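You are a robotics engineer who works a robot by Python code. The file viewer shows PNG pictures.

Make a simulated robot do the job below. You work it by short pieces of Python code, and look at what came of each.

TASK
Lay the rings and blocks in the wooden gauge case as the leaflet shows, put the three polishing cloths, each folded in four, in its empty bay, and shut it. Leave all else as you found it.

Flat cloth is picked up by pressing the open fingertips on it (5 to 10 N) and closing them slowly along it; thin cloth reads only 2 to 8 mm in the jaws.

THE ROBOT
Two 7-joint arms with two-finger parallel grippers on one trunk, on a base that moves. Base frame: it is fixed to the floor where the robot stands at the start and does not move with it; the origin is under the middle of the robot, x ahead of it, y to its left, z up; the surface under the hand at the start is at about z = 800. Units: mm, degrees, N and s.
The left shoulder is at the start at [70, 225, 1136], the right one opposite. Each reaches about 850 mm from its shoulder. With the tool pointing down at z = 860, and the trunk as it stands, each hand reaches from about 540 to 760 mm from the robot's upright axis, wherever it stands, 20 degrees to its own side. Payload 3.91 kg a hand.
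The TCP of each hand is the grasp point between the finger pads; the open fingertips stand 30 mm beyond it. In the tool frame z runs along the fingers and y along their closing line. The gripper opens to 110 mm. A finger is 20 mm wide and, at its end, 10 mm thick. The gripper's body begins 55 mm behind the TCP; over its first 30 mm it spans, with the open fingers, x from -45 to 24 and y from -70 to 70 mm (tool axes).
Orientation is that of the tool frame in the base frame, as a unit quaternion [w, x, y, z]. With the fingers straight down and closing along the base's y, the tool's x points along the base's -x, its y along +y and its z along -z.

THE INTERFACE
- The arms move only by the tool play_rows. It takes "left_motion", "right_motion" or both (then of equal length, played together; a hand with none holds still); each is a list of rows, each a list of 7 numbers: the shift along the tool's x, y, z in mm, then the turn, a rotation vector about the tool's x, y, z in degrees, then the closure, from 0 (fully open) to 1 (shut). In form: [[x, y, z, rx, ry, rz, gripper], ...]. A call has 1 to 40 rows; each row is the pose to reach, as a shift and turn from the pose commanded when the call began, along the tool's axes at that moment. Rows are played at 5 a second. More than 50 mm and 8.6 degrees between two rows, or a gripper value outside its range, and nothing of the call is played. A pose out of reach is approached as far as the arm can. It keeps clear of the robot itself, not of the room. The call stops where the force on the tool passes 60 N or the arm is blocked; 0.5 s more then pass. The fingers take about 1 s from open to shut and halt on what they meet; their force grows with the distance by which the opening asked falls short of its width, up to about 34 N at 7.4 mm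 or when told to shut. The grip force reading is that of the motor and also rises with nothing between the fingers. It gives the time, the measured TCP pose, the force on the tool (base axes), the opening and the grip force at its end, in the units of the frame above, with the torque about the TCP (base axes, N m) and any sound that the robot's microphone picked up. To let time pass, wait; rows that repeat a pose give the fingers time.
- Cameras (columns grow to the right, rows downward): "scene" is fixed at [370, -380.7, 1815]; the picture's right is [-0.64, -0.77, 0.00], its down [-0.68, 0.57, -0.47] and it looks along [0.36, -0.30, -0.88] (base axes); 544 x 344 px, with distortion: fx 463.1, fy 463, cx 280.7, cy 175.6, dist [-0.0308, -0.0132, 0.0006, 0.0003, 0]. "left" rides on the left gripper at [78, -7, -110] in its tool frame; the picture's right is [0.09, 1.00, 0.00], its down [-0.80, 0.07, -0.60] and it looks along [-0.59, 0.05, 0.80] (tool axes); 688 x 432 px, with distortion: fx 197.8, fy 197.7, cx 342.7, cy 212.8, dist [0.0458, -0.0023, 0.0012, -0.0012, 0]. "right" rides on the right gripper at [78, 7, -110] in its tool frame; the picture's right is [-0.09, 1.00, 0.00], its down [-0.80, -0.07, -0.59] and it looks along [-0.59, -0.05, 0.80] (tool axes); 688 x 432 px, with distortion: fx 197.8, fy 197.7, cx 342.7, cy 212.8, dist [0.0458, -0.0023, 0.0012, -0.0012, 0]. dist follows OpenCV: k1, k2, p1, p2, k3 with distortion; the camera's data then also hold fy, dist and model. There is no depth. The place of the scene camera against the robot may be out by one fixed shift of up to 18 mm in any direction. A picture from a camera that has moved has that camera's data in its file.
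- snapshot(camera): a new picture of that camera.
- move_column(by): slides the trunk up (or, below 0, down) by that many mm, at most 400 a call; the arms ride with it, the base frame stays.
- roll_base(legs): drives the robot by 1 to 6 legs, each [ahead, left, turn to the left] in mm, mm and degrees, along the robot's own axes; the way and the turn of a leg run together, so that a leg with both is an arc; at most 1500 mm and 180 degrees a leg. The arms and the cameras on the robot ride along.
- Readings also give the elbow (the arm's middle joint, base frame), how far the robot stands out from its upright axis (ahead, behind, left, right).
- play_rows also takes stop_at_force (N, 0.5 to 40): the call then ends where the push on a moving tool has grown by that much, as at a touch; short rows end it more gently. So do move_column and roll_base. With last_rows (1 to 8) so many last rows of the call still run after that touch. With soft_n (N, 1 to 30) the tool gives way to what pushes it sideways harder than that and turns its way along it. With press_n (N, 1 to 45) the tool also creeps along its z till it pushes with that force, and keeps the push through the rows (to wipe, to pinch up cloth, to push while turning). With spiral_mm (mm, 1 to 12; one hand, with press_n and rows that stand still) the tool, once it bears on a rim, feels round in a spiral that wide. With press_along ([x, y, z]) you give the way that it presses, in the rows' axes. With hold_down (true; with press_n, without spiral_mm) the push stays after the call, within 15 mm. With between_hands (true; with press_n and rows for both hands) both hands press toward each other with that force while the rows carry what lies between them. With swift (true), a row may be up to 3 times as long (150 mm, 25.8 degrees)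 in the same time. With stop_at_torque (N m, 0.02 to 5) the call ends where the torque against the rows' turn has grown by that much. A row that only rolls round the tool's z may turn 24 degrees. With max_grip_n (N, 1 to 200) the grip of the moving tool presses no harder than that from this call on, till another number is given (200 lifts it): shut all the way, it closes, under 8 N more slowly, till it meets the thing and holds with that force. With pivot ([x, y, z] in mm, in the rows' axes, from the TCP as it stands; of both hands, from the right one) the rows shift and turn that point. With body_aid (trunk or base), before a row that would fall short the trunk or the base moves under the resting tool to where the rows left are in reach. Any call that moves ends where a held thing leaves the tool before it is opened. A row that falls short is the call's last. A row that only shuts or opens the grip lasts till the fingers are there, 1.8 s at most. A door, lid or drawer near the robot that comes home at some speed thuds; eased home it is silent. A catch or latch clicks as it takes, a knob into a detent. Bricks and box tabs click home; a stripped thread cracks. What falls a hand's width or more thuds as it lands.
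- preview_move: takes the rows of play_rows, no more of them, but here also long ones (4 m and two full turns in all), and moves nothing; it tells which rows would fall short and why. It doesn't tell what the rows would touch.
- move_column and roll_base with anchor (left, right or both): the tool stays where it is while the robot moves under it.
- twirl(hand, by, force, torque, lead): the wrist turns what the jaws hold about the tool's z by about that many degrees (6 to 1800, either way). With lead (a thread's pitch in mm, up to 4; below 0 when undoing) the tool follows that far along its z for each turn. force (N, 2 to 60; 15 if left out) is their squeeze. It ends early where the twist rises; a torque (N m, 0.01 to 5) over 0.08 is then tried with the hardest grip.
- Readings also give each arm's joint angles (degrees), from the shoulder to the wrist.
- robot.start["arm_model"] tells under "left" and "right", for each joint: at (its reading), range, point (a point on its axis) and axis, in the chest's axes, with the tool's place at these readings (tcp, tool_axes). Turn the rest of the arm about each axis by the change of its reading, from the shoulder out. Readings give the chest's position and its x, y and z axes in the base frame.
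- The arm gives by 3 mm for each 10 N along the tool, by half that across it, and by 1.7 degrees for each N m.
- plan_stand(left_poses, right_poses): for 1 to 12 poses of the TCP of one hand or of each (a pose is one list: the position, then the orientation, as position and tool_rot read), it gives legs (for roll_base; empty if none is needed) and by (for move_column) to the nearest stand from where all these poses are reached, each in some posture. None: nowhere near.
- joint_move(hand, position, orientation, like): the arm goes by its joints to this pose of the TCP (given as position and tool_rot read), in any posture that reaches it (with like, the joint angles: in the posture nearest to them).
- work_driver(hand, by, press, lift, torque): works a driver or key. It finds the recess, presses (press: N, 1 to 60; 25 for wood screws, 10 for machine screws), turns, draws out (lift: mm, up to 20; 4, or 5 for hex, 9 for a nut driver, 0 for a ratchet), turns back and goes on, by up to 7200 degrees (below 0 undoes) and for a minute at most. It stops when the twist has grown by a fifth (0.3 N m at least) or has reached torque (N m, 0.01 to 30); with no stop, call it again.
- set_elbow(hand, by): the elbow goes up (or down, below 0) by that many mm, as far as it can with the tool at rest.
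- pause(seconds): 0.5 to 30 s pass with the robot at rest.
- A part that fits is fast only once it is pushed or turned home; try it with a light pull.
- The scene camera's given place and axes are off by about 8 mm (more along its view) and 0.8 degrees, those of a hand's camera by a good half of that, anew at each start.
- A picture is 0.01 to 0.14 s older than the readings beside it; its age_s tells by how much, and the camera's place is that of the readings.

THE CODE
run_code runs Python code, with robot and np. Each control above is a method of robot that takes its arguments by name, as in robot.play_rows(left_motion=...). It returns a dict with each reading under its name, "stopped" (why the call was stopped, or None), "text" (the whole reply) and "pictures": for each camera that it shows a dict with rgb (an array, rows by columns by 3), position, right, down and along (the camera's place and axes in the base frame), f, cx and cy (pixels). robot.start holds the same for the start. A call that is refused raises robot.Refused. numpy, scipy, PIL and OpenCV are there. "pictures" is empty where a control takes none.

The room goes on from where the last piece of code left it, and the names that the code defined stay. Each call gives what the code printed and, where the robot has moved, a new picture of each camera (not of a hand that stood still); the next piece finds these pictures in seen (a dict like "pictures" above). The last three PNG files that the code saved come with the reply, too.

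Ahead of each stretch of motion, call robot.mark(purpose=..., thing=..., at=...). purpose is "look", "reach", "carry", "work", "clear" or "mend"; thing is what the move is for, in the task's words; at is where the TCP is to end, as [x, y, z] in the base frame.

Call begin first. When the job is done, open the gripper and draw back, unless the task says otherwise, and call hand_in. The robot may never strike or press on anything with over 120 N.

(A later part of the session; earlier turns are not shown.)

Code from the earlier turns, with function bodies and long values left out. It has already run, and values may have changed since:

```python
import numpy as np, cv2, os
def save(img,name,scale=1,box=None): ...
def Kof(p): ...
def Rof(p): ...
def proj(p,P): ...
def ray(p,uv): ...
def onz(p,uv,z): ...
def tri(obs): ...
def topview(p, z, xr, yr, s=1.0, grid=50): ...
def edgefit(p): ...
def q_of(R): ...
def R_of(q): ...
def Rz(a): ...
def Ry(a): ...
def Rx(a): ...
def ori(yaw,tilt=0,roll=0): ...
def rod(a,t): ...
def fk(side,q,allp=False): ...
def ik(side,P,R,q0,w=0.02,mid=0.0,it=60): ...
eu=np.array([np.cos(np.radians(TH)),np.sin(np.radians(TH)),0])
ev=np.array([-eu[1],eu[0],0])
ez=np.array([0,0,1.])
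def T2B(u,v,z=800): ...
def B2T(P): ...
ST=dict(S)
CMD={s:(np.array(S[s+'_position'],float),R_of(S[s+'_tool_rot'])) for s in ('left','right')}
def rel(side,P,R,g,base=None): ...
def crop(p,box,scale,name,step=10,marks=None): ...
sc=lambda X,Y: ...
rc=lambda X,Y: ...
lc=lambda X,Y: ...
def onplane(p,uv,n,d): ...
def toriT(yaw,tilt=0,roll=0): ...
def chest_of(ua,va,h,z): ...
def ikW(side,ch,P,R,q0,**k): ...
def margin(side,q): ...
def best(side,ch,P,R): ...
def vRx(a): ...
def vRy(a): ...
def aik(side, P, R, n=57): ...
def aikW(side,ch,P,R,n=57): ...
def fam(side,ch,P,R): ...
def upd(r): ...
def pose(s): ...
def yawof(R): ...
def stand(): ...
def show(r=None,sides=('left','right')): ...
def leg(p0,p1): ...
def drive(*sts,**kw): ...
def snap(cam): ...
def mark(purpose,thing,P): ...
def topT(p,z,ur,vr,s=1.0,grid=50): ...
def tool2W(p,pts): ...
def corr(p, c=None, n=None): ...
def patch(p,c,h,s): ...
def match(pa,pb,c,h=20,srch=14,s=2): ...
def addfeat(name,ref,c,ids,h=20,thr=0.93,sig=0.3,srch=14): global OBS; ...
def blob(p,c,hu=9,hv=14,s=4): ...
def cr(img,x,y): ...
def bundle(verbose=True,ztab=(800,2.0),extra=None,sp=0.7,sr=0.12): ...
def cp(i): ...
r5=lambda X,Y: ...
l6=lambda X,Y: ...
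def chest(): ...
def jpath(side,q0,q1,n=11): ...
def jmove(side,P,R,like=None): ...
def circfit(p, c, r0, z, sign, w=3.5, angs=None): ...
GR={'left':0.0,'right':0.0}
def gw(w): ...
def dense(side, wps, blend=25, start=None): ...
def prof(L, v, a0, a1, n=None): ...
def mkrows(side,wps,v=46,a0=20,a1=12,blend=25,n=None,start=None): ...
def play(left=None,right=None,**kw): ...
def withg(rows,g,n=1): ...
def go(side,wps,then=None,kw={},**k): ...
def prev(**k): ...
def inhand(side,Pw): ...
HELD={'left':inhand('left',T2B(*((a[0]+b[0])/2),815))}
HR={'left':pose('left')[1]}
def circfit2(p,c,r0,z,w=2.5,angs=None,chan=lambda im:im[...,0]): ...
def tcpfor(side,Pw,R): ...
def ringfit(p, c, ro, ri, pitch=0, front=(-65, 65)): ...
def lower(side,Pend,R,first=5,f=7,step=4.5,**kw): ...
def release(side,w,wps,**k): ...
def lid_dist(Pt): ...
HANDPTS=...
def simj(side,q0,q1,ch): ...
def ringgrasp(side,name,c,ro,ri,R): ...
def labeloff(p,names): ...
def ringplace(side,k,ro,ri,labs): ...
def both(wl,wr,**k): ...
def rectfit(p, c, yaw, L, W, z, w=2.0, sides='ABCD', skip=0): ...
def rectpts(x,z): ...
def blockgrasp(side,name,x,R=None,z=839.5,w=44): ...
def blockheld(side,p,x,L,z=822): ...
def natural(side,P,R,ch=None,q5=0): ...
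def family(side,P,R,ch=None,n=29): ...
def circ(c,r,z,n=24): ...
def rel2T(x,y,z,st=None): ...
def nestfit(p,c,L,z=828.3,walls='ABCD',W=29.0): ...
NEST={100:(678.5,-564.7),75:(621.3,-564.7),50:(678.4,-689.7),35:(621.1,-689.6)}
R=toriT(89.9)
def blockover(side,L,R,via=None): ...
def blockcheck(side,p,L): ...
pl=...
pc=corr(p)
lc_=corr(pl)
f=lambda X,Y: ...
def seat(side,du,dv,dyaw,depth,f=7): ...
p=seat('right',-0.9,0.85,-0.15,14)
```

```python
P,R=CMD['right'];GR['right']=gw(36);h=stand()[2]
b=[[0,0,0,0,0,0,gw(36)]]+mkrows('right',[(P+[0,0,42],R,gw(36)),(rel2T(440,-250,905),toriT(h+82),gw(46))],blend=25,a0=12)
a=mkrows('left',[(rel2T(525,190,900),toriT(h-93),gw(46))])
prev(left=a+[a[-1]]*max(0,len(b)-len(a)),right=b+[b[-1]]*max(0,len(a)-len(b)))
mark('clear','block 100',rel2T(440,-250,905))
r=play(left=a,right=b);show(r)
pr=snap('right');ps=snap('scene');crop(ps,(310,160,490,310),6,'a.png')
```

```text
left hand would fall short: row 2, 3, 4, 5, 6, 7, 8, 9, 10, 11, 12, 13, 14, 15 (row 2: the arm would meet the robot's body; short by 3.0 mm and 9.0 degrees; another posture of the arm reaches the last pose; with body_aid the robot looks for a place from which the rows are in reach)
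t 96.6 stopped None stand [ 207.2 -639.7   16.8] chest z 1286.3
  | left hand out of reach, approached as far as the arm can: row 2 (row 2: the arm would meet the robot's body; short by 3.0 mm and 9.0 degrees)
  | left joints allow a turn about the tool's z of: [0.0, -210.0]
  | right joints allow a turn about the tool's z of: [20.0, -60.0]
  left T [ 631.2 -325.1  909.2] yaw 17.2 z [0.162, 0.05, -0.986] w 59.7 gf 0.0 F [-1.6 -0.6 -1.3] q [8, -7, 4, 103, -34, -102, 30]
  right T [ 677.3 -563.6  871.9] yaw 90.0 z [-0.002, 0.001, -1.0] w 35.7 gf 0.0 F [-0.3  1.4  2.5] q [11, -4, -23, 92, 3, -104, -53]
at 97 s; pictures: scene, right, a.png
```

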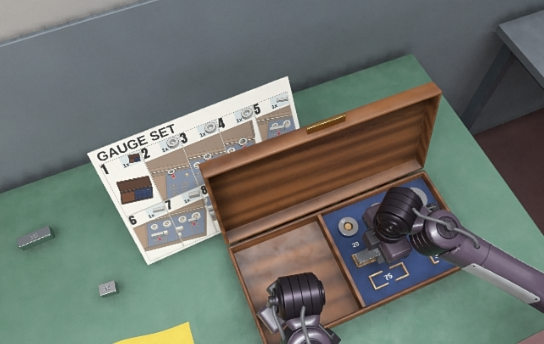

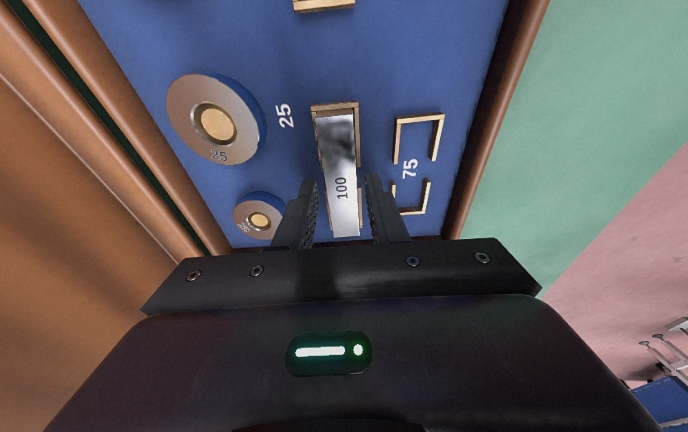

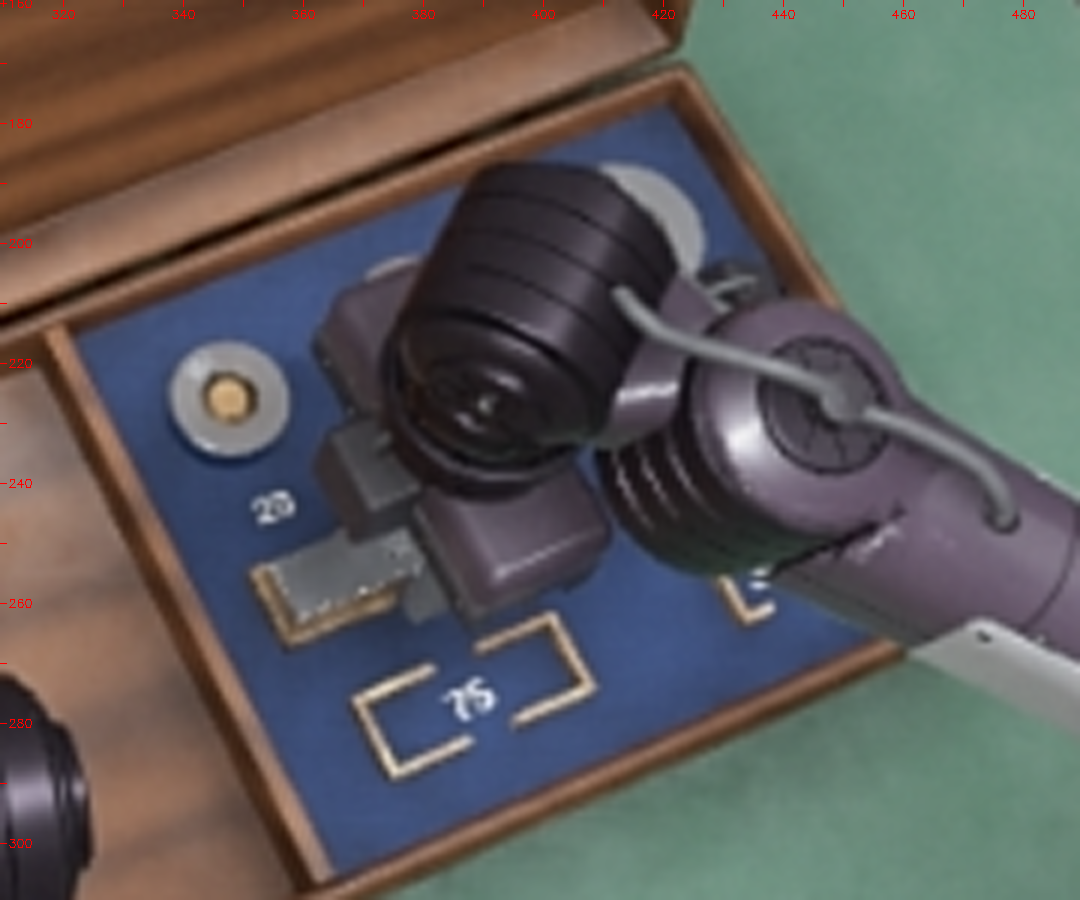

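```python
class Short(Exception): pass
_play=play
def play(left=None,right=None,check=True,**kw):
    if check:
        n=max(len(x) for x in (left,right) if x)
        rr=robot.preview_move(**{s+'_motion':x+[x[-1]]*(n-len(x)) for s,x in (('left',left),('right',right)) if x})
        if 'every row' not in rr['text']: print(rr['text']);raise Short()
    r=_play(left,right,**kw)
    for s in ('left','right'):
        if r.get('stopped') or 'out of reach' in r['text']:
            if ST[s+'_grasp_force']<5 and GR[s]<0.99: GR[s]=gw(ST[s+'_gripper_width'])
    return r
GR['left']=gw(59.7);GR['right']=gw(36)
P,R=CMD['right'];h=stand()[2]
r=go('right',[(P+[0,0,32],R,gw(36)),(rel2T(440,-250,900),toriT(h+82),gw(46))],blend=25);show(r,['right'])
Pl=rel2T(525,190,895);Rl=toriT(h-93);q=natural('left',Pl,Rl,q5=12);print(q);jpath('left',ST['left_joint angles'],q,5)
mark('reach','block 35',T2B(815,40,895))
r=jmove('left',Pl,Rl,q);show(r)
ps=snap('scene');crop(ps,(310,160,490,310),5,'a.png')
```

```text
t 98.9 stopped None stand [ 207.2 -639.7   16.8] chest z 1286.3
  | right joints allow a turn about the tool's z of: [50.0, -70.0]
  right T [ 699.5 -751.9  900.2] yaw 98.7 z [-0.002, -0.003, -1.0] w 44.7 gf 0.0 F [-0.3  1.4  1.8] q [1, -2, 6, 109, -6, -110, -82]
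[  17.5    0.8   -8.5   88.8   12.  -106.2  -96.6]
0.0 [ 628.6 -325.7  910.5] [0.17, 0.05, -0.99] elbow [ 273.6 -419.3  993.4] wrist [ 597.2 -335.2 1097.6]
0.2 [ 638.8 -322.6  907.4] [0.12, 0.04, -0.99] elbow [ 283.3 -407.2  995.3] wrist [ 615.9 -329.4 1095.9]
0.5 [ 646.6 -318.4  903.8] [0.08, 0.02, -1.0] elbow [ 292.9 -395.2  998.1] wrist [ 631.9 -322.7 1093.2]
0.8 [ 652.3 -313.1  900. ] [0.04, 0.01, -1.0] elbow [ 302.3 -383.2 1001.7] wrist [ 645.1 -314.9 1089.9]
1.0 [ 656.1 -306.4  896.3] [0.0, -0.0, -1.0] elbow [ 311.4 -371.3 1006. ] wrist [ 655.4 -306.2 1086.3]
t 101.9 stopped None stand [ 207.2 -639.7   16.8] chest z 1285.7
  left T [ 655.2 -306.5  895.2] yaw -76.1 z [-0.004, 0.0, -1.0] w 59.7 gf 0.0 F [ 1.3 -1.5  0.4] q [17, 1, -9, 90, 12, -107, -97]
  right T [ 699.7 -751.4  900.5] yaw 98.7 z [-0.002, -0.003, -1.0] w 44.7 gf 0.1 F [-0.4  1.5  1.7] q [1, -2, 6, 109, -6, -110, -82]
at 102 s; pictures: scene, right, left, a.png
```

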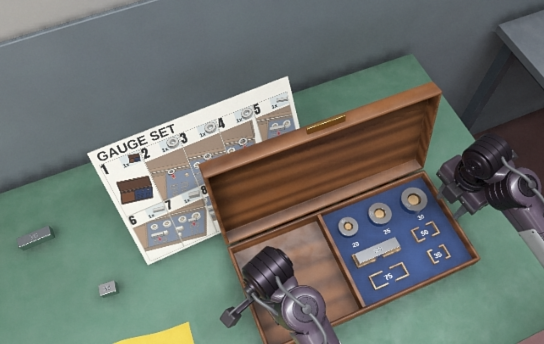

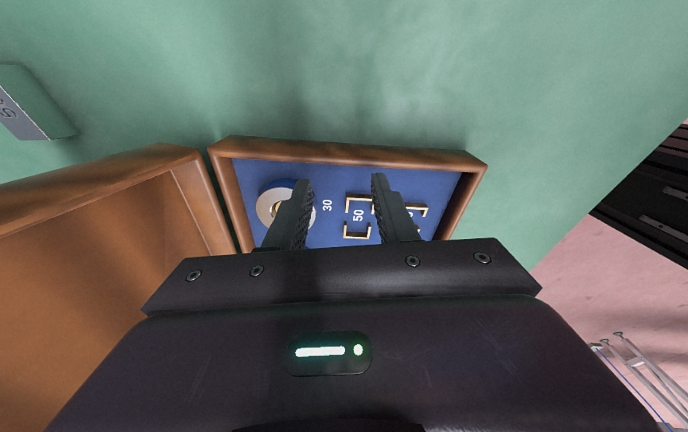

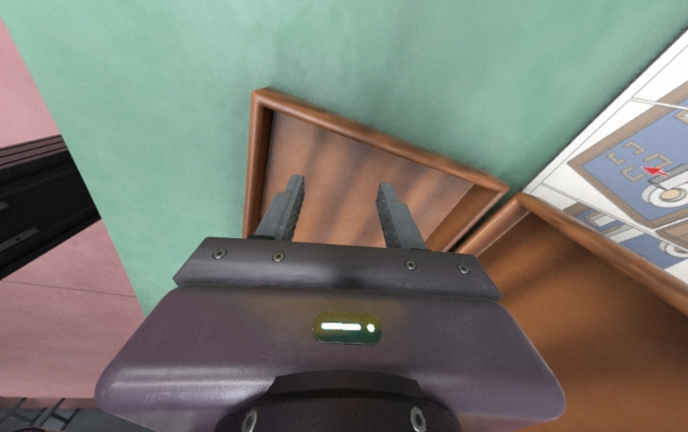

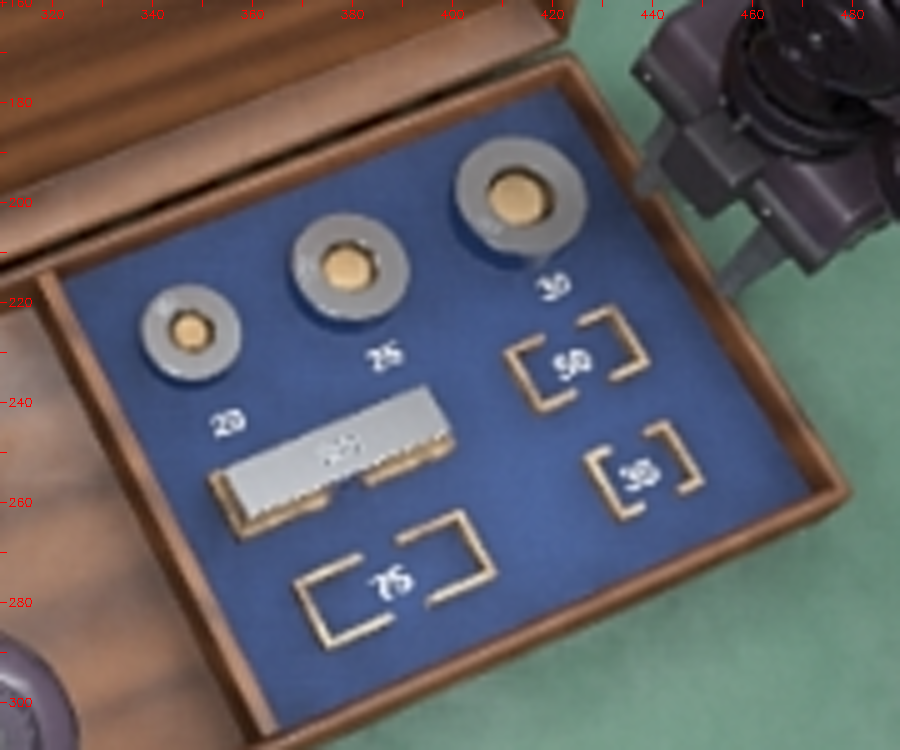

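```python
def leaf_dist(Pt):
    Pt=np.atleast_2d(Pt);e1=np.array([176,0,258.]);L=np.linalg.norm(e1);e1/=L;e2=np.array([e1[2],0,-e1[0]])
    d=Pt-[853,0,803];box=lambda x,lo,hi:np.maximum(np.maximum(lo-x,x-hi),0)
    return np.sqrt(box(d@e1,0,L)**2+box(d@e2,0,5)**2+box(Pt[:,1],-505,-85)**2)
def sweep(*sts):
    p0=np.array(stand());out=[];loc={}
    for s in ('left','right'):
        P,R=pose(s);H=B2T(P+HANDPTS@R.T);H=np.vstack([H,B2T(P-190*R[:,2]+np.array([[60,0,0],[-60,0,0],[0,60,0],[0,-60,0]]))]);loc[s]=(H-[p0[0],p0[1],0])@Rz(p0[2])
    p=p0.copy();res={s:[1e9,1e9] for s in loc};legd=1e9
    for st in sts:
        l=np.array(leg(p,st))/40
        for k in range(40):
            p=p+np.r_[(Rz(p[2]+l[2]/2)@[l[0],l[1],0])[:2],l[2]]
            for s in loc:
                H=loc[s]@Rz(p[2]).T+[p[0],p[1],0];res[s]=[min(res[s][0],lid_dist(H).min()),min(res[s][1],leaf_dist(H).min())]
            legd=min(legd,np.hypot(p[0]-430,p[1]+872),np.hypot(p[0]-428,p[1]-560))
    print('clearance lid, leaflet',{s:np.round(v).tolist() for s,v in res.items()},'axis to table leg',round(legd))
    return min(min(v) for v in res.values())
if sweep((290,-175,0))>25:
    r=drive((290,-175,0));show(r)
    pl=snap('left');x,e=rectfit(corr(pl),(831,2),87,35,24,822.5,w=4);print(x,e);x,e=rectfit(corr(pl),x[:2],x[2],35,24,822.5,w=2);print(x,e)
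    crop(pl,(250,60,440,260),5,'a.png',10,proj(corr(pl),rectpts(x,822.5)))
```

```text
clearance lid, leaflet {'left': [75.0, 54.0], 'right': [28.0, 86.0]} axis to table leg 330
t 104.9 stopped None stand [ 286.8 -181.6   -0.4] chest z 1285.8
  left T [814.8   7.5 895.7] yaw -92.9 z [-0.005, 0.004, -1.0] w 59.7 gf 0.1 F [ 0.1 -0.6 -1.7] q [17, 1, -9, 90, 12, -107, -97]
  right T [ 728.4 -431.4  900.4] yaw 81.8 z [-0.001, -0.002, -1.0] w 44.7 gf 0.1 F [-1.1  1.2  1.4] q [1, -2, 6, 109, -6, -110, -82]
[829.8   3.6  85.3  34.4  23.2] 0.09456989545036443
[829.8   3.6  85.3  34.4  23.2] 0.09569315995529326
at 105 s; pictures: scene, right, left, a.png
```

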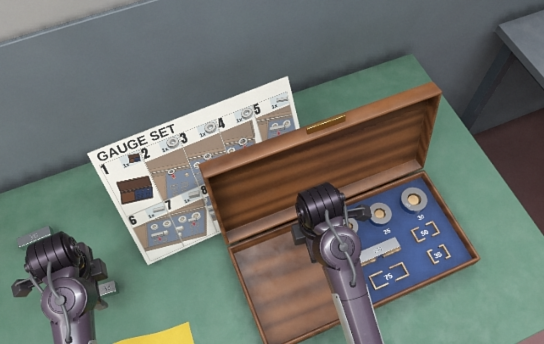

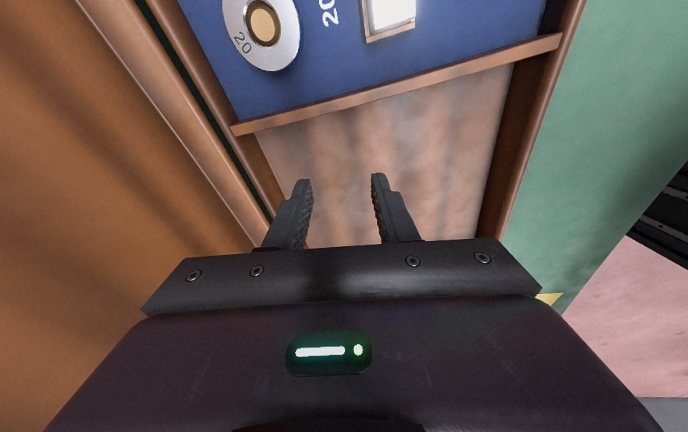

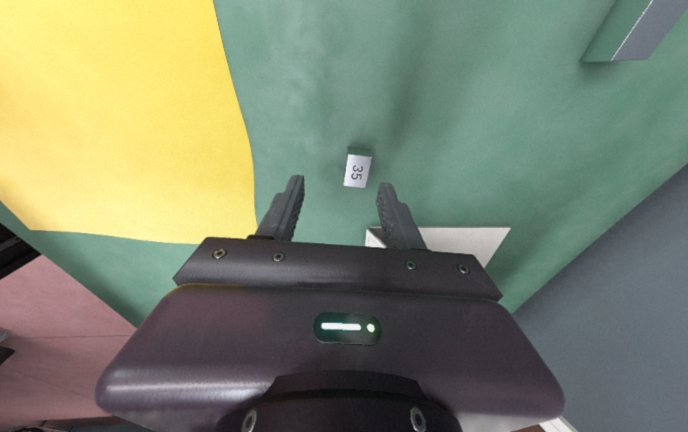

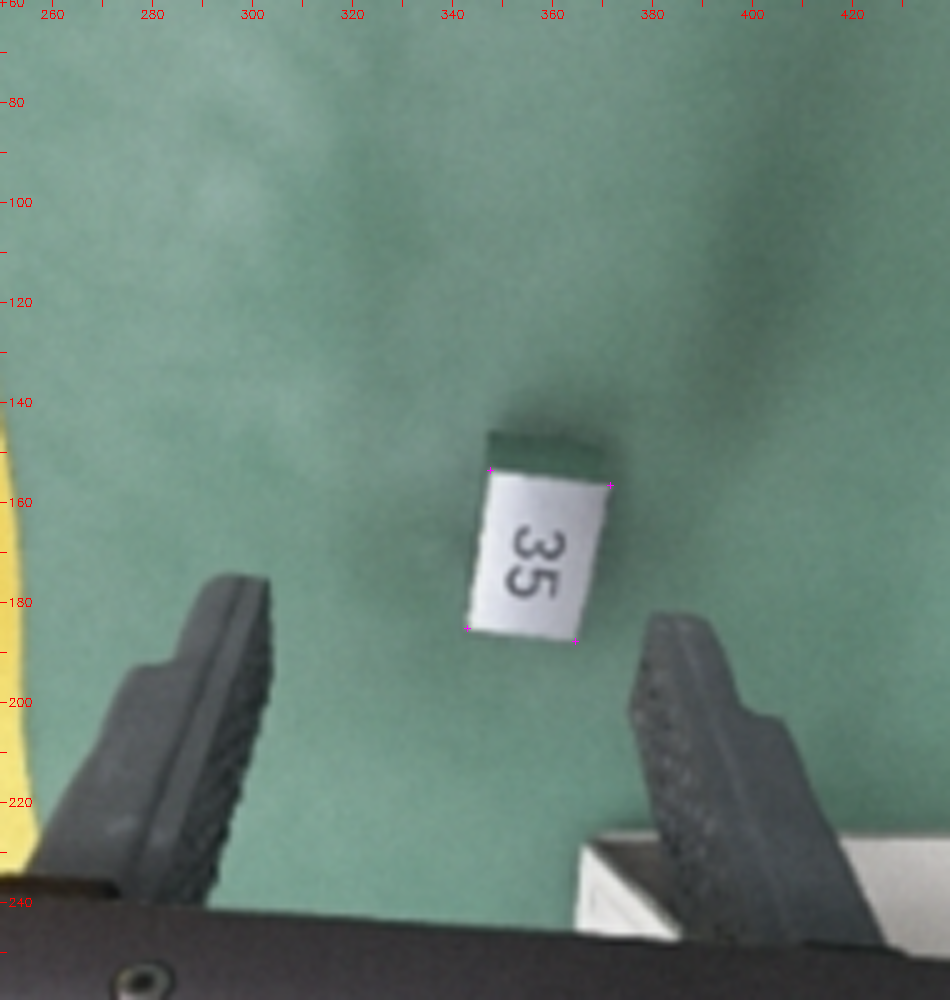

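```python
def blockheld(side,p,x,L,z=823.3):
    y,e=rectfit(corr(p),x[:2],x[2],L,23.6,z,skip=min(22,L/2-6),w=1.8);print('block',y,e)
    P,R=pose(side);HELD[side]=inhand(side,T2B(y[0],y[1],z));HR[side]=Rz(90-y[2])@R;print(HELD[side],'yaw',yawof(HR[side]))
    crop(p,(260,90,430,260),5,'a.png',10,proj(corr(p),rectpts(y,z)))
GR['left']=gw(59.7)
p=blockgrasp('left','block 35',x,toriT(x[2]-180),w=46);blockheld('left',p,x,35)
if 22<ST['left_gripper_width']<26:
    P,R=CMD['left'];mark('reach','block 75',T2B(807,65,900))
    r=go('left',[(P+[0,0,45],R,1),(rel2T(510,215,900),R,1)],blend=25,a0=14);show(r,['left'])
    if sweep((288,70,0),(320,205,13))>20:
        r=drive((288,70,0),(320,205,13));show(r)
```

```text
t 107.3 stopped None stand [ 286.9 -181.1   -0.4] chest z 1285.7
  | left joints allow a turn about the tool's z of: [150.0, -90.0]
  left T [830.2   4.8 838.8] yaw -94.5 z [0.0, -0.003, -1.0] w 23.4 gf 33.9 F [-0.6 -0.2 -0.5] q [18, -1, -7, 79, 10, -97, -98]
block [829.3   3.7  86.   34.3  22.7] 0.15978881510743292
[-1.1 -0.8 15.5] yaw -90.49486193432955
t 108.7 stopped None stand [ 286.9 -181.1   -0.4] chest z 1285.7
  | left joints allow a turn about the tool's z of: [100.0, -60.0]
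  left T [798.1  31.  900.4] yaw -94.5 z [0.0, -0.003, -1.0] w 23.4 gf 33.9 F [ 1.  -1.3 -2.2] q [14, 2, -5, 95, 9, -108, -99]
clearance lid, leaflet {'left': [252.0, 105.0], 'right': [26.0, 50.0]} axis to table leg 371
t 112.1 stopped None stand [319.2 208.4  13. ] chest z 1285.7
  left T [767.6 528.9 900.3] yaw -81.5 z [0.001, -0.003, -1.0] w 23.4 gf 34.5 F [ 0.3 -0.7 -2.6] q [14, 2, -5, 95, 9, -108, -99]
  right T [804.7  64.6 900.6] yaw 94.9 z [-0.002, -0.003, -1.0] w 44.7 gf 0.0 F [-0.6  0.5  2.4] q [1, -2, 6, 109, -6, -110, -82]
at 112 s; pictures: scene, right, left, a.png
```

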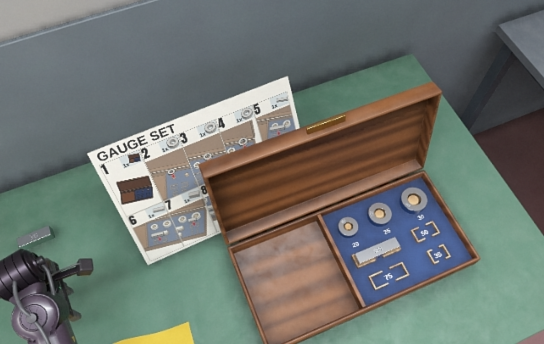

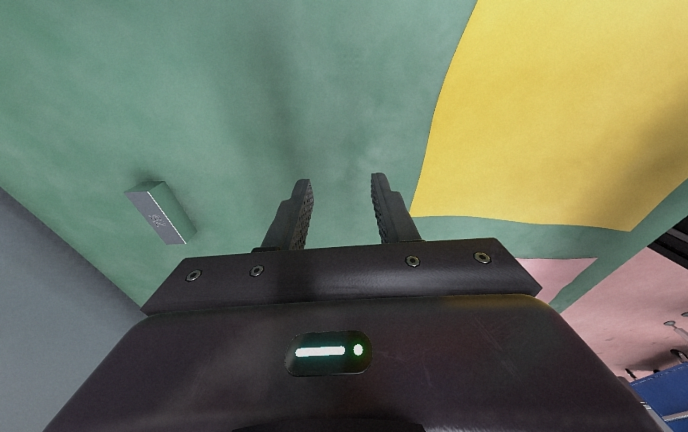

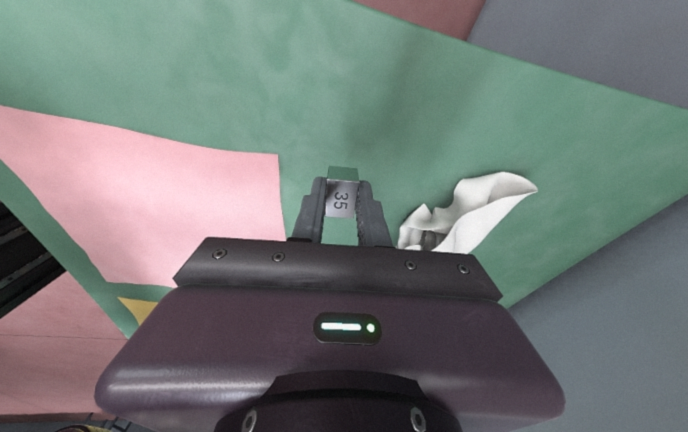

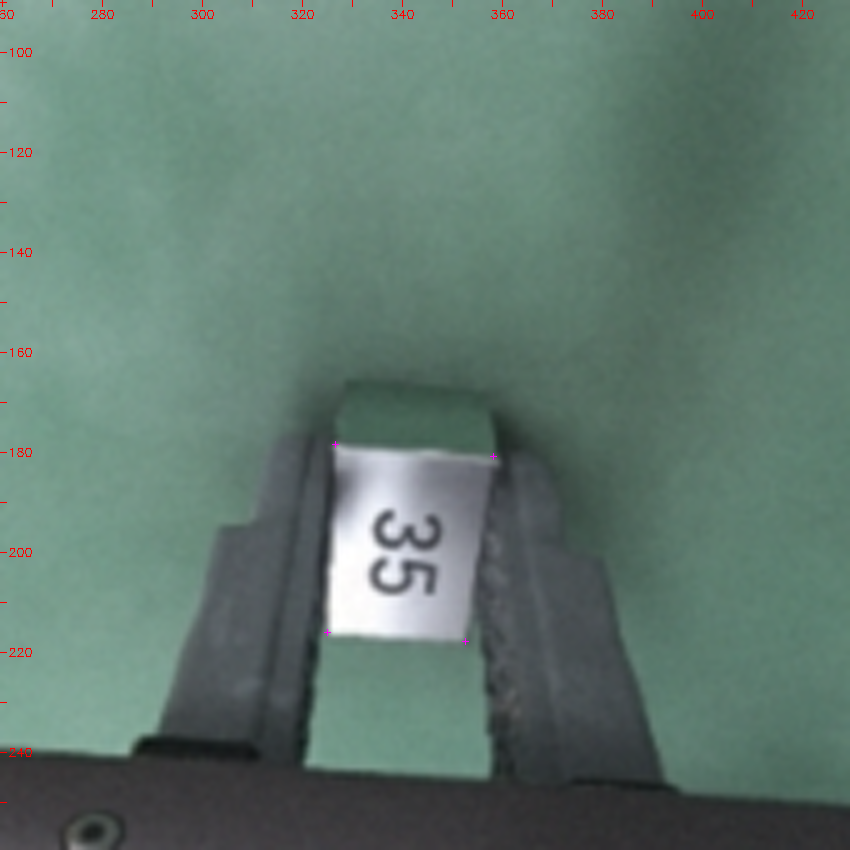

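```python
pw1=snap('left');pr=snap('right');x,e=rectfit(corr(pr),(1011,135),93.4,75,23.6,823.3,w=4);print(x,e)
Pb=T2B(1010.5,135.5,875);Rb=toriT(93.4);mark('reach','block 75',Pb-[0,0,35])
r=go('right',[(Pb+T2B(-25,-8,14),Rb,gw(46)),(Pb,Rb,gw(46))],a1=9);show(r,['right'])
pr=snap('right');x,e=rectfit(corr(pr),(1010.5,135.5),93.4,75,23.6,823.3,w=3.5);x,e=rectfit(corr(pr),x[:2],x[2],75,23.6,823.3,w=2);print(x,e)
if e<0.3 and abs(x[3]-75)<2:
    p=blockgrasp('right','block 75',x,w=46);blockheld('right',p,x,75)
```

```text
[1010.6  132.5   92.3   74.2   24.2] 0.19296975951997286
t 114.2 stopped None stand [319.2 208.3  13. ] chest z 1285.7
  | right joints allow a turn about the tool's z of: [310.0, -150.0]
  right T [1010.6  135.2  875.3] yaw 93.5 z [-0.001, -0.002, -1.0] w 44.7 gf 0.1 F [-1.2  1.6  2.3] q [44, 0, 0, 46, -4, -90, -77]
[1011.8  134.1   92.6   74.2   23.2] 0.10081187279200332
t 116.3 stopped None stand [319.2 208.3  13. ] chest z 1285.7
  | right joints allow a turn about the tool's z of: [290.0, -130.0]
  right T [1012.4  134.2  839.1] yaw 92.7 z [0.003, 0.0, -1.0] w 23.7 gf 33.9 F [-1.9  0.7  3.3] q [46, 1, 0, 37, -4, -83, -76]
block [1012.6  134.1   93.2   74.5   23.6] 0.09042033343665778
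[ 0.2 -0.2 15.8] yaw 89.51008436133884
at 116 s; pictures: scene, right, a.png
```

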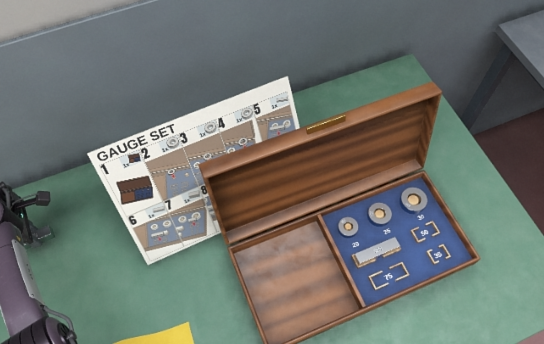

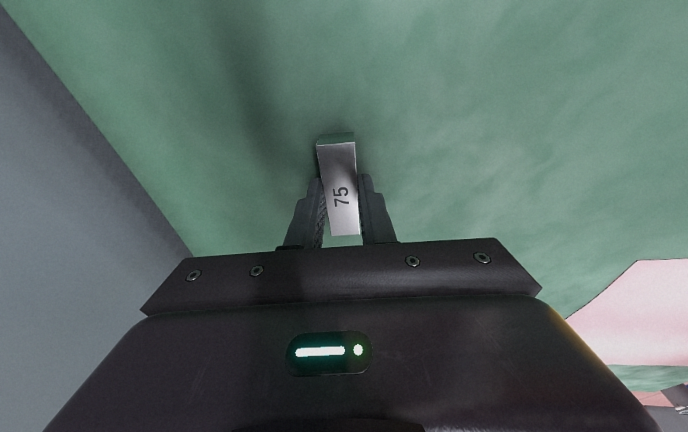

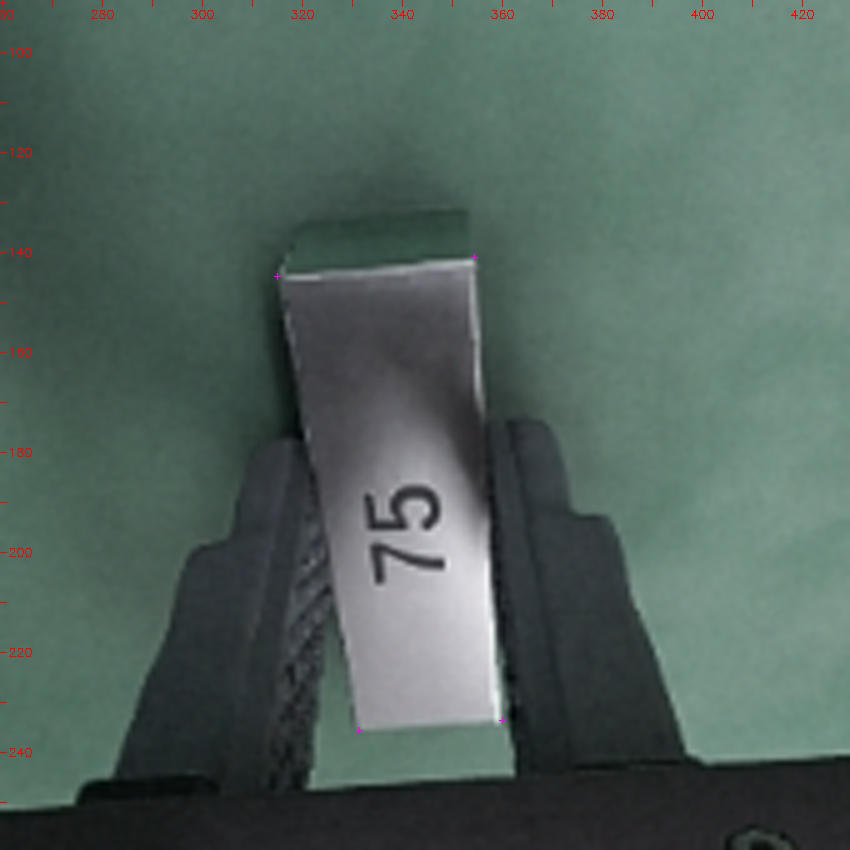

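```python
R50=toriT(93.5,25);P50=T2B(958.5,-777.5,813)-30*R50[:,2];print(B2T(P50))
R50n=toriT(90,25);P50n=T2B(678.4,-689.7,834.5)-30*R50n[:,2]
for st in [(262,-610,5),(262,-610,12),(275,-600,8),(275,-600,14),(250,-600,18)]:
    ch=chest_of(*st,1286);print(st)
    for n,s,P,R in (('n75','right',T2B(621,-565,861),toriT(90)),('n75hi','right',T2B(621,-565,900),toriT(90)),('b50','right',P50,R50),('n50','right',P50n,R50n),('n50hi','right',P50n+[0,0,45],R50n),('n35','left',T2B(621,-690,861),toriT(-90)),('n35hi','left',T2B(621,-690,900),toriT(-90))):
        q=natural(s,P,R,ch);print('   ',n,None if q is None else q.round().astype(int).tolist())
```

```text
[ 959.3 -790.2  840.2]
(262, -610, 5)
    n75 [0, 0, -39, 103, 0, -103, -46]
    n75hi [2, -1, -39, 107, 0, -110, -46]
    b50 None
    n50 [-4, -15, -1, 107, 44, -104, -128]
    n50hi [-5, -17, 1, 114, 26, -109, -112]
    n35 [8, -10, -49, 89, 0, -102, -45]
    n35hi [9, -11, -49, 94, 0, -108, -45]
(262, -610, 12)
    n75 [-4, 2, -33, 108, 0, -104, -45]
    n75hi [-2, 1, -33, 113, 0, -110, -45]
    b50 [53, 8, 36, 24, 0, -82, -109]
    n50 [-7, -14, 5, 111, 48, -105, -132]
    n50hi [-8, -18, 8, 119, 26, -110, -114]
    n35 [10, -14, -54, 83, 0, -100, -47]
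    n35hi [11, -15, -53, 88, 0, -106, -47]
(275, -600, 8)
    n75 [-4, 3, -37, 108, 0, -104, -45]
    n75hi [-2, 2, -37, 113, 0, -110, -45]
    b50 [54, 6, 34, 22, 0, -82, -109]
    n50 [-8, -15, 2, 111, 46, -105, -131]
    n50hi [-9, -18, 6, 119, 24, -110, -113]
    n35 [8, -11, -53, 87, 0, -101, -44]
    n35hi [9, -13, -53, 92, 0, -107, -44]
(275, -600, 14)
    n75 [-8, 5, -32, 112, 0, -103, -44]
    n75hi [-6, 4, -32, 117, 0, -110, -44]
    b50 [46, 6, 39, 38, 0, -89, -110]
    n50 [-10, -15, 8, 115, 48, -106, -134]
    n50hi [-11, -18, 11, 122, 28, -111, -117]
    n35 [10, -15, -57, 82, 0, -100, -46]
    n35hi [10, -16, -57, 87, 0, -106, -46]
(250, -600, 18)
    n75 [-8, 4, -25, 112, 0, -103, -47]
    n75hi [-6, 3, -25, 117, 0, -110, -47]
    b50 [49, 13, 41, 30, 0, -85, -111]
    n50 [-7, -15, 14, 113, 48, -107, -135]
    n50hi [-7, -19, 18, 121, 26, -111, -117]
    n35 [13, -20, -56, 74, 0, -98, -49]
    n35hi [14, -21, -56, 79, 0, -104, -49]
at 116 s; pictures: none, as the robot has not moved
```

```python
def okq(q): return q is not None and q[1]>-5 and q[5]>-110 and 30<q[3]<128 and abs(q[4])<45
R50=toriT(93.5,23);P50=T2B(958.5,-777.5,813)-30*R50[:,2]
R50n=toriT(90,23);P50n=T2B(678.4,-689.7,834.5)-30*R50n[:,2]
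J={'n75':('right',[(T2B(621,-565,861),toriT(90)),(T2B(621,-565,890),toriT(90))]),'b50':('right',[(P50,R50),(P50+T2B(0,-30,40),R50)]),'n50':('right',[(P50n,R50n),(P50n+[0,0,40],R50n)]),'n35':('left',[(T2B(621,-690,861),toriT(-90)),(T2B(621,-690,890),toriT(-90))])}
for h in (-10,0,10,20,30,40):
    print('heading',h,' (a=n75 b=b50 c=n50 d=n35); cols va -440..-680')
    for ua in (300,260,220,180):
        row=[]
        for va in range(-440,-700,-40):
            if np.hypot(ua-430,va+872)<298: row.append('xxxx');continue
            ch=chest_of(ua,va,h,1286)
            row.append(''.join(l if all(okq(natural(s,P,R,ch,q5=10)) for P,R in L) else '.' for l,(s,L) in zip('abcd',J.values())))
        print('  ',ua,row)
```

```text
heading -10  (a=n75 b=b50 c=n50 d=n35); cols va -440..-680
   300 ['a...', 'a...', 'a...', 'a..d', 'a..d', 'xxxx', 'xxxx']
   260 ['a...', 'a...', 'a...', 'a...', '...d', 'xxxx', 'xxxx']
   220 ['a...', 'a...', 'a...', '....', '...d', '...d', 'xxxx']
   180 ['a...', 'a...', '....', '....', '....', '...d', '...d']
heading 0  (a=n75 b=b50 c=n50 d=n35); cols va -440..-680
   300 ['a...', 'a...', 'a...', 'a...', 'a..d', 'xxxx', 'xxxx']
   260 ['a...', 'a...', 'a...', 'a...', 'a...', 'xxxx', 'xxxx']
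   220 ['a...', 'a...', 'a...', 'a...', 'a...', '....', 'xxxx']
   180 ['a...', 'a...', 'a...', 'a...', '....', '....', '....']
heading 10  (a=n75 b=b50 c=n50 d=n35); cols va -440..-680
   300 ['....', '.b..', 'ab..', 'ab..', 'ab..', 'xxxx', 'xxxx']
   260 ['a...', 'a...', 'a...', 'a...', 'a...', 'xxxx', 'xxxx']
   220 ['a...', 'a...', 'a...', 'a...', 'a...', 'a...', 'xxxx']
   180 ['a...', 'a...', 'a...', 'a...', 'a...', 'a...', '....']
heading 20  (a=n75 b=b50 c=n50 d=n35); cols va -440..-680
   300 ['.b..', '.b..', '.b..', 'ab..', 'ab..', 'xxxx', 'xxxx']
   260 ['....', '....', 'ab..', 'ab..', 'ab..', 'xxxx', 'xxxx']
   220 ['a...', 'a...', 'a...', 'a...', 'a...', 'a...', 'xxxx']
   180 ['a...', 'a...', 'a...', 'a...', 'a...', 'a...', 'a...']
heading 30  (a=n75 b=b50 c=n50 d=n35); cols va -440..-680
   300 ['.b..', '.b..', '.b..', '.b..', '.b..', 'xxxx', 'xxxx']
   260 ['....', '.b..', '.b..', '.b..', 'ab..', 'xxxx', 'xxxx']
   220 ['....', '....', 'a...', 'a...', 'ab..', 'ab..', 'xxxx']
   180 ['a...', 'a...', 'a...', 'a...', 'a...', 'a...', 'a...']
heading 40  (a=n75 b=b50 c=n50 d=n35); cols va -440..-680
   300 ['.b..', '.b..', '.b..', '.b..', '.b..', 'xxxx', 'xxxx']
   260 ['....', '.b..', '.b..', '.b..', '.b..', 'xxxx', 'xxxx']
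   220 ['....', '....', '....', '.b..', 'ab..', 'ab..', 'xxxx']
   180 ['....', '....', 'a...', 'a...', 'a...', 'a...', 'a...']
at 116 s; pictures: none, as the robot has not moved
```

```python
for h in (10,25,40,55):
    print('heading',h)
    for ua in (240,180,120):
        row=[]
        for va in (-440,-520,-600):
            ch=chest_of(ua,va,h,1286);q=natural('right',P50n+[0,0,15],R50n,ch,q5=0)
            row.append(None if q is None else q.round().astype(int).tolist())
        print('  ',ua,row)
family('right',P50n,R50n,chest_of(240,-590,25,1286),15)
```

```text
heading 10
   240 [[10, -18, 45, 107, 0, -114, -122], [1, -18, 26, 110, 16, -110, -121], [-3, -15, 7, 110, 32, -106, -119]]
   180 [[17, -12, 43, 95, 0, -112, -118], [12, -16, 30, 99, 6, -109, -113], [8, -15, 12, 98, 26, -105, -116]]
   120 [[26, -6, 41, 82, 0, -108, -115], [22, -12, 33, 85, 0, -106, -107], [20, -15, 20, 85, 14, -102, -108]]
heading 25
   240 [None, [0, -21, 46, 118, 18, -113, -129], [-8, -17, 23, 119, 38, -108, -127]]
   180 [None, [13, -18, 54, 108, 0, -112, -116], [4, -16, 31, 109, 24, -108, -119]]
   120 [[22, -2, 60, 91, 0, -112, -121], [19, -10, 52, 96, 0, -110, -112], [16, -15, 41, 98, 2, -106, -104]]
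heading 40
   240 [None, None, [-10, -19, 43, 124, 46, -112, -139]]
   180 [None, [16, -15, 77, 112, 0, -115, -125], [5, -18, 54, 115, 22, -111, -125]]
   120 [None, [19, -6, 73, 101, 0, -113, -120], [17, -14, 63, 105, 0, -109, -110]]
heading 55
   240 [None, None, [36, -22, 115, 126, -28, -114, -119]]
   180 [None, None, [19, -18, 91, 118, 0, -113, -124]]
   120 [None, None, [20, -8, 86, 108, 0, -113, -119]]
[  -7  -19   27  116   36 -106 -130] 4 [  51. -135. -286.]
[  -8  -14   22  115   48 -108 -136] 7 [  45. -158. -292.]
[  -9   -8   18  114   60 -110 -142] 5 [  41. -185. -297.]
[  -9   -2   13  112   72 -114 -147] 1 [  38. -217. -299.]
[-16  42  11 110 -84 -27  28] 0 [  27. -426. -218.]
[ 82 -21 120 110  84 -27 110] 0 [ 349. -130.  -46.]
at 116 s; pictures: none, as the robot has not moved
```

```python
for z in (1360,1410):
  for h in (-10,5,20):
    print('z',z,'heading',h)
    for ua in (260,200):
        row=[]
        for va in (-480,-540,-600):
            ch=chest_of(ua,va,h,z);Q,m=aikW('right',ch,P50n+[0,0,15],R50n,57);sel=(Q[:,5]<-50)&(Q[:,1]<88)&(Q[:,1]>-6)&(Q[:,4]>-10)
            q=Q[sel][np.abs(Q[sel][:,4]).argmin()] if sel.any() else None
            q2=natural('left',T2B(621,-690,870),toriT(-90),ch)
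            row.append((None if q is None else q.round().astype(int).tolist(),None if q2 is None else int(q2[1])))
        print('  ',ua,row)
```

```text
z 1360 heading -10
   260 [(None, -16), (None, -8), (None, -1)]
   200 [(None, -20), (None, -12), (None, -6)]
z 1360 heading 5
   260 [([3, -5, 12, 91, 72, -108, -168], None), (None, -18), (None, -10)]
   200 [([16, -6, 15, 77, 72, -104, -170], None), (None, None), (None, -16)]
z 1360 heading 20
   260 [([-4, -5, 30, 99, 72, -111, -172], None), ([-5, -5, 18, 100, 84, -110, -172], None), (None, -20)]
   200 [([7, -5, 35, 90, 60, -107, -163], None), ([6, -6, 23, 90, 75, -106, -167], None), (None, None)]
z 1410 heading -10
   260 [(None, -17), (None, -9), (None, -2)]
   200 [(None, -21), (None, -13), (None, -6)]
z 1410 heading 5
   260 [(None, None), (None, -20), (None, -11)]
   200 [(None, None), (None, None), (None, -16)]
z 1410 heading 20
   260 [(None, None), (None, None), (None, -22)]
   200 [([17, -6, 44, 74, 81, -96, 168], None), (None, None), (None, None)]
at 116 s; pictures: none, as the robot has not moved
```

```python
P,R=CMD['right'];h=stand()[2];mark('carry','block 75',T2B(621,-565,860))
r=go('right',[(P+[0,0,50],R,1),(rel2T(375,-190,903),toriT(h+72),1)],blend=40,a0=14);show(r,['right'])
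if sweep((262,-570,20))>20:
    r=drive((262,-570,20));show(r)
    p=blockover('right',75,toriT(89.7))
    if p is not None: y=blockcheck('right',p,75)
```

```text
t 118.8 stopped None stand [319.2 208.3  13. ] chest z 1286.1
  | right joints allow a turn about the tool's z of: [20.0, -80.0]
  right T [726.8 108.3 903.3] yaw 85.1 z [-0.001, -0.002, -1.0] w 23.7 gf 33.8 F [-1.5  1.3 -1. ] q [-11, 2, -7, 122, 0, -110, -65]
clearance lid, leaflet {'left': [102.0, 129.0], 'right': [66.0, 107.0]} axis to table leg 346
t 123.4 stopped None stand [ 264.6 -575.2   19.6] chest z 1286.1
  left T [ 671.9 -203.4  900.5] yaw -74.9 z [0.001, -0.003, -1.0] w 23.4 gf 34.2 F [ 0.1 -0.2 -2.9] q [14, 2, -5, 95, 9, -108, -99]
  right T [ 679.8 -625.4  903.7] yaw 91.7 z [0.0, 0.0, -1.0] w 23.7 gf 34.2 F [-0.4 -0.3 -0.6] q [-11, 2, -7, 122, 0, -110, -65]
t 125.1 stopped None stand [ 264.6 -575.2   19.6] chest z 1286.1
  | right joints allow a turn about the tool's z of: [10.0, -120.0]
  right T [ 620.4 -564.   873.7] yaw 90.0 z [0.001, 0.002, -1.0] w 23.7 gf 33.9 F [-0.9  0.6  0. ] q [-14, 6, -23, 121, 1, -104, -47]
block by arm [ 620.6 -564.2  857.9]
block seen [ 620.9 -564.2   90.6   74.1   23.1] 0.10888737431923978
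100 off [-1.   0.6] (array([ 677.5, -564.1,   90. ,  105. ,   28. ]), array([45,  1,  0, 23]), 2.7)
75 off [-0.8  1. ] (array([ 620.5, -563.7,   89.9,   80. ,   28.8]), array([11,  2,  0, 20]), 2.9)
50 off [-0.9 -0.2] (array([ 677.5, -689.9,   89.7,   55. ,   28.5]), array([ 1,  3, 23,  0]), 2.9)
at 125 s; pictures: scene, right, left, a.png
```

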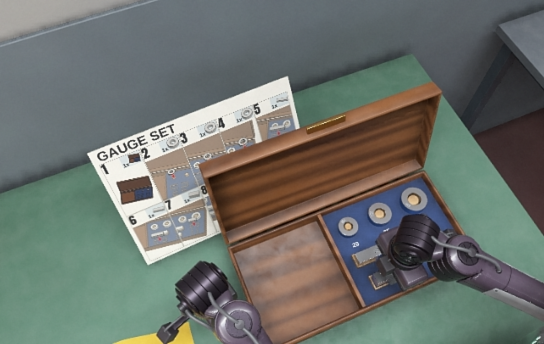

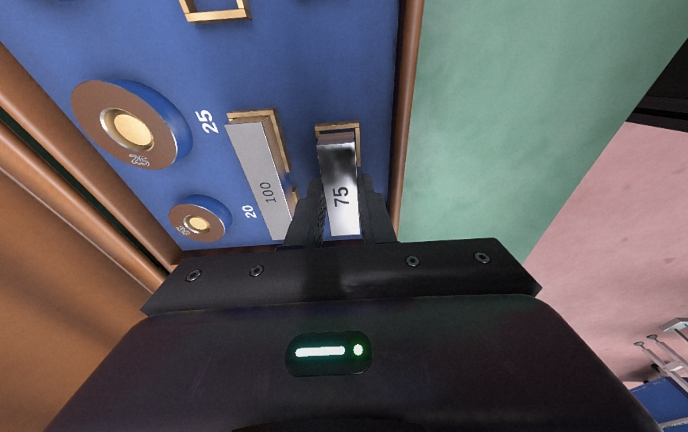

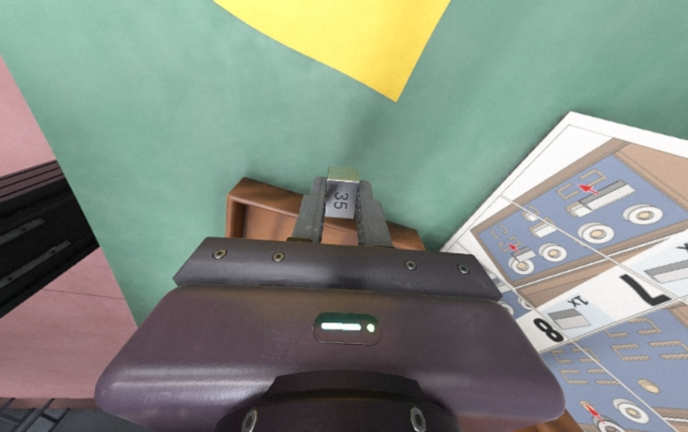

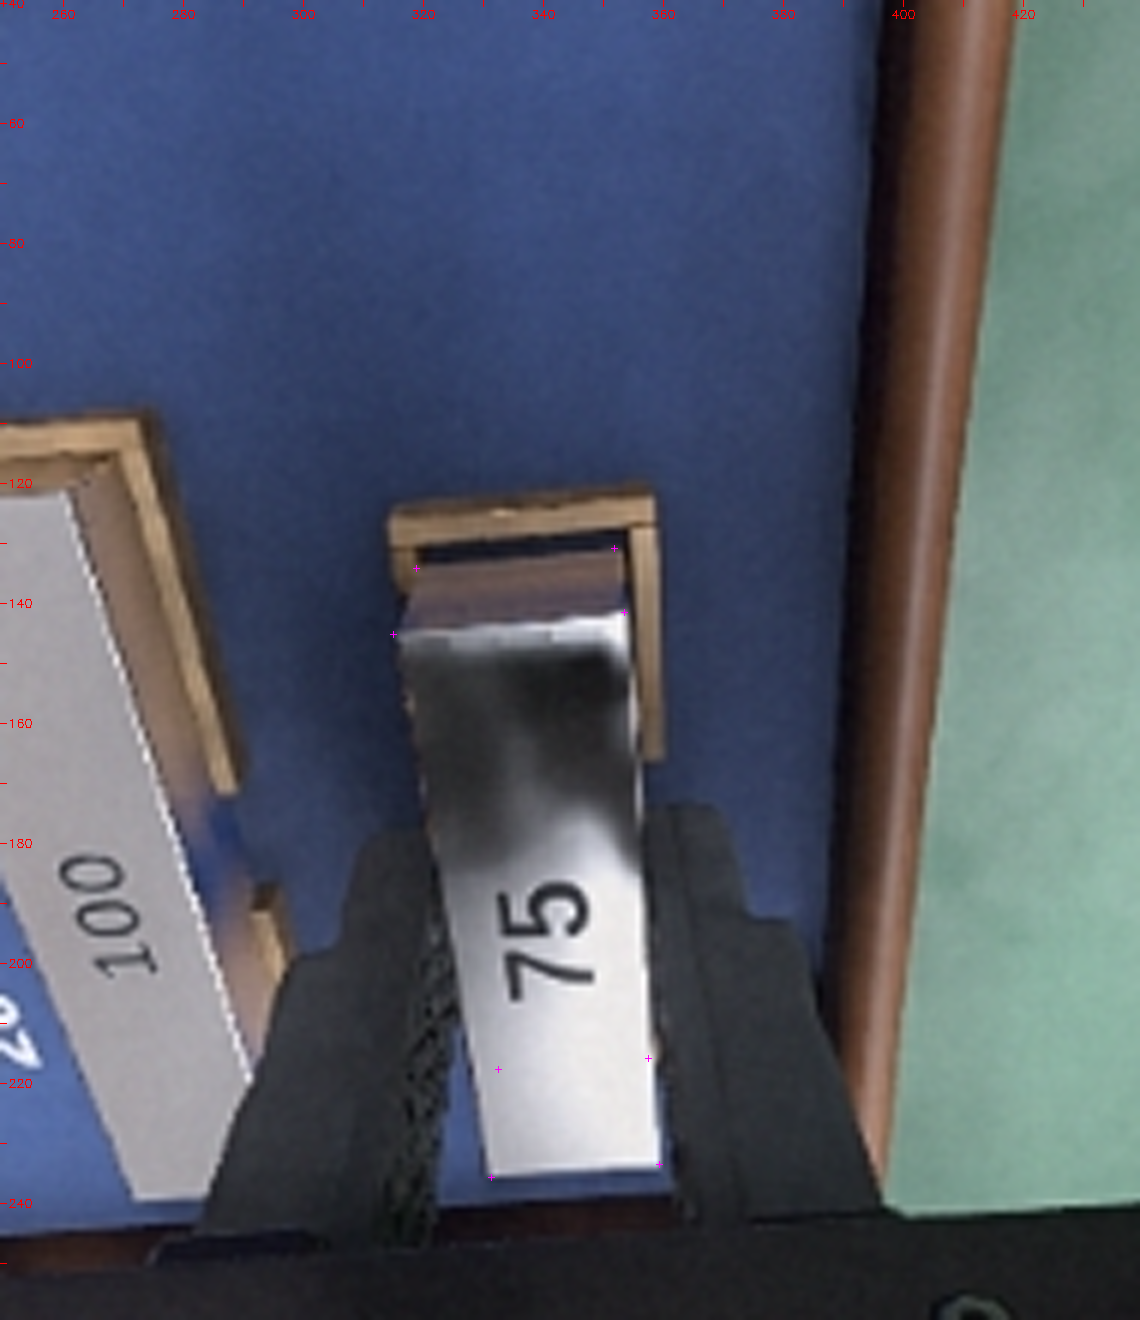

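```python
pc=corr(p)
print('nest',B2T(onz(pc,[(318.8,130.7),(354.2,127.3)],829.5)),'side wall',B2T(onz(pc,[(356.2,165.5),(359.8,165)],829.5)))
print('block',B2T(onz(pc,[(319,134),(353,130.7)],833.9)),B2T(onz(pc,[(315.8,144.6),(353.5,141.3),(330.9,235.2),(358.9,233.4)],857.9)))
pl=snap('left')
def leafview(p,s=3,ar=(0,315),vr=(-505,-85)):
    e1=np.array([176,0,258.]);e1/=np.linalg.norm(e1)
    A,V=np.meshgrid(np.arange(ar[1],ar[0],-1/s),np.arange(vr[1],vr[0],-1/s),indexing='ij')
    W=np.array([854,0,803.])+A.reshape(-1,1)*e1;W[:,1]=V.ravel()
    uv=proj(p,W[:,:1]*eu+W[:,1:2]*ev+W[:,2:]*ez).astype(np.float32)
    return cv2.remap(p['rgb'],uv[:,0].reshape(A.shape),uv[:,1].reshape(A.shape),cv2.INTER_CUBIC)
save(leafview(corr(pl)),'a.png')
```

```text
nest [[ 633.1 -602.4  829.5]
 [ 607.9 -602.5  829.5]] side wall [[ 607.9 -574.1  829.5]
 [ 605.  -574.3  829.5]]
block [[ 632.7 -601.3  833.9]
 [ 609.  -601.4  833.9]] [[ 632.4 -601.5  857.9]
 [ 609.8 -601.5  857.9]
 [ 632.5 -527.6  857.9]
 [ 609.5 -527.5  857.9]]
at 125 s; pictures: a.png
```

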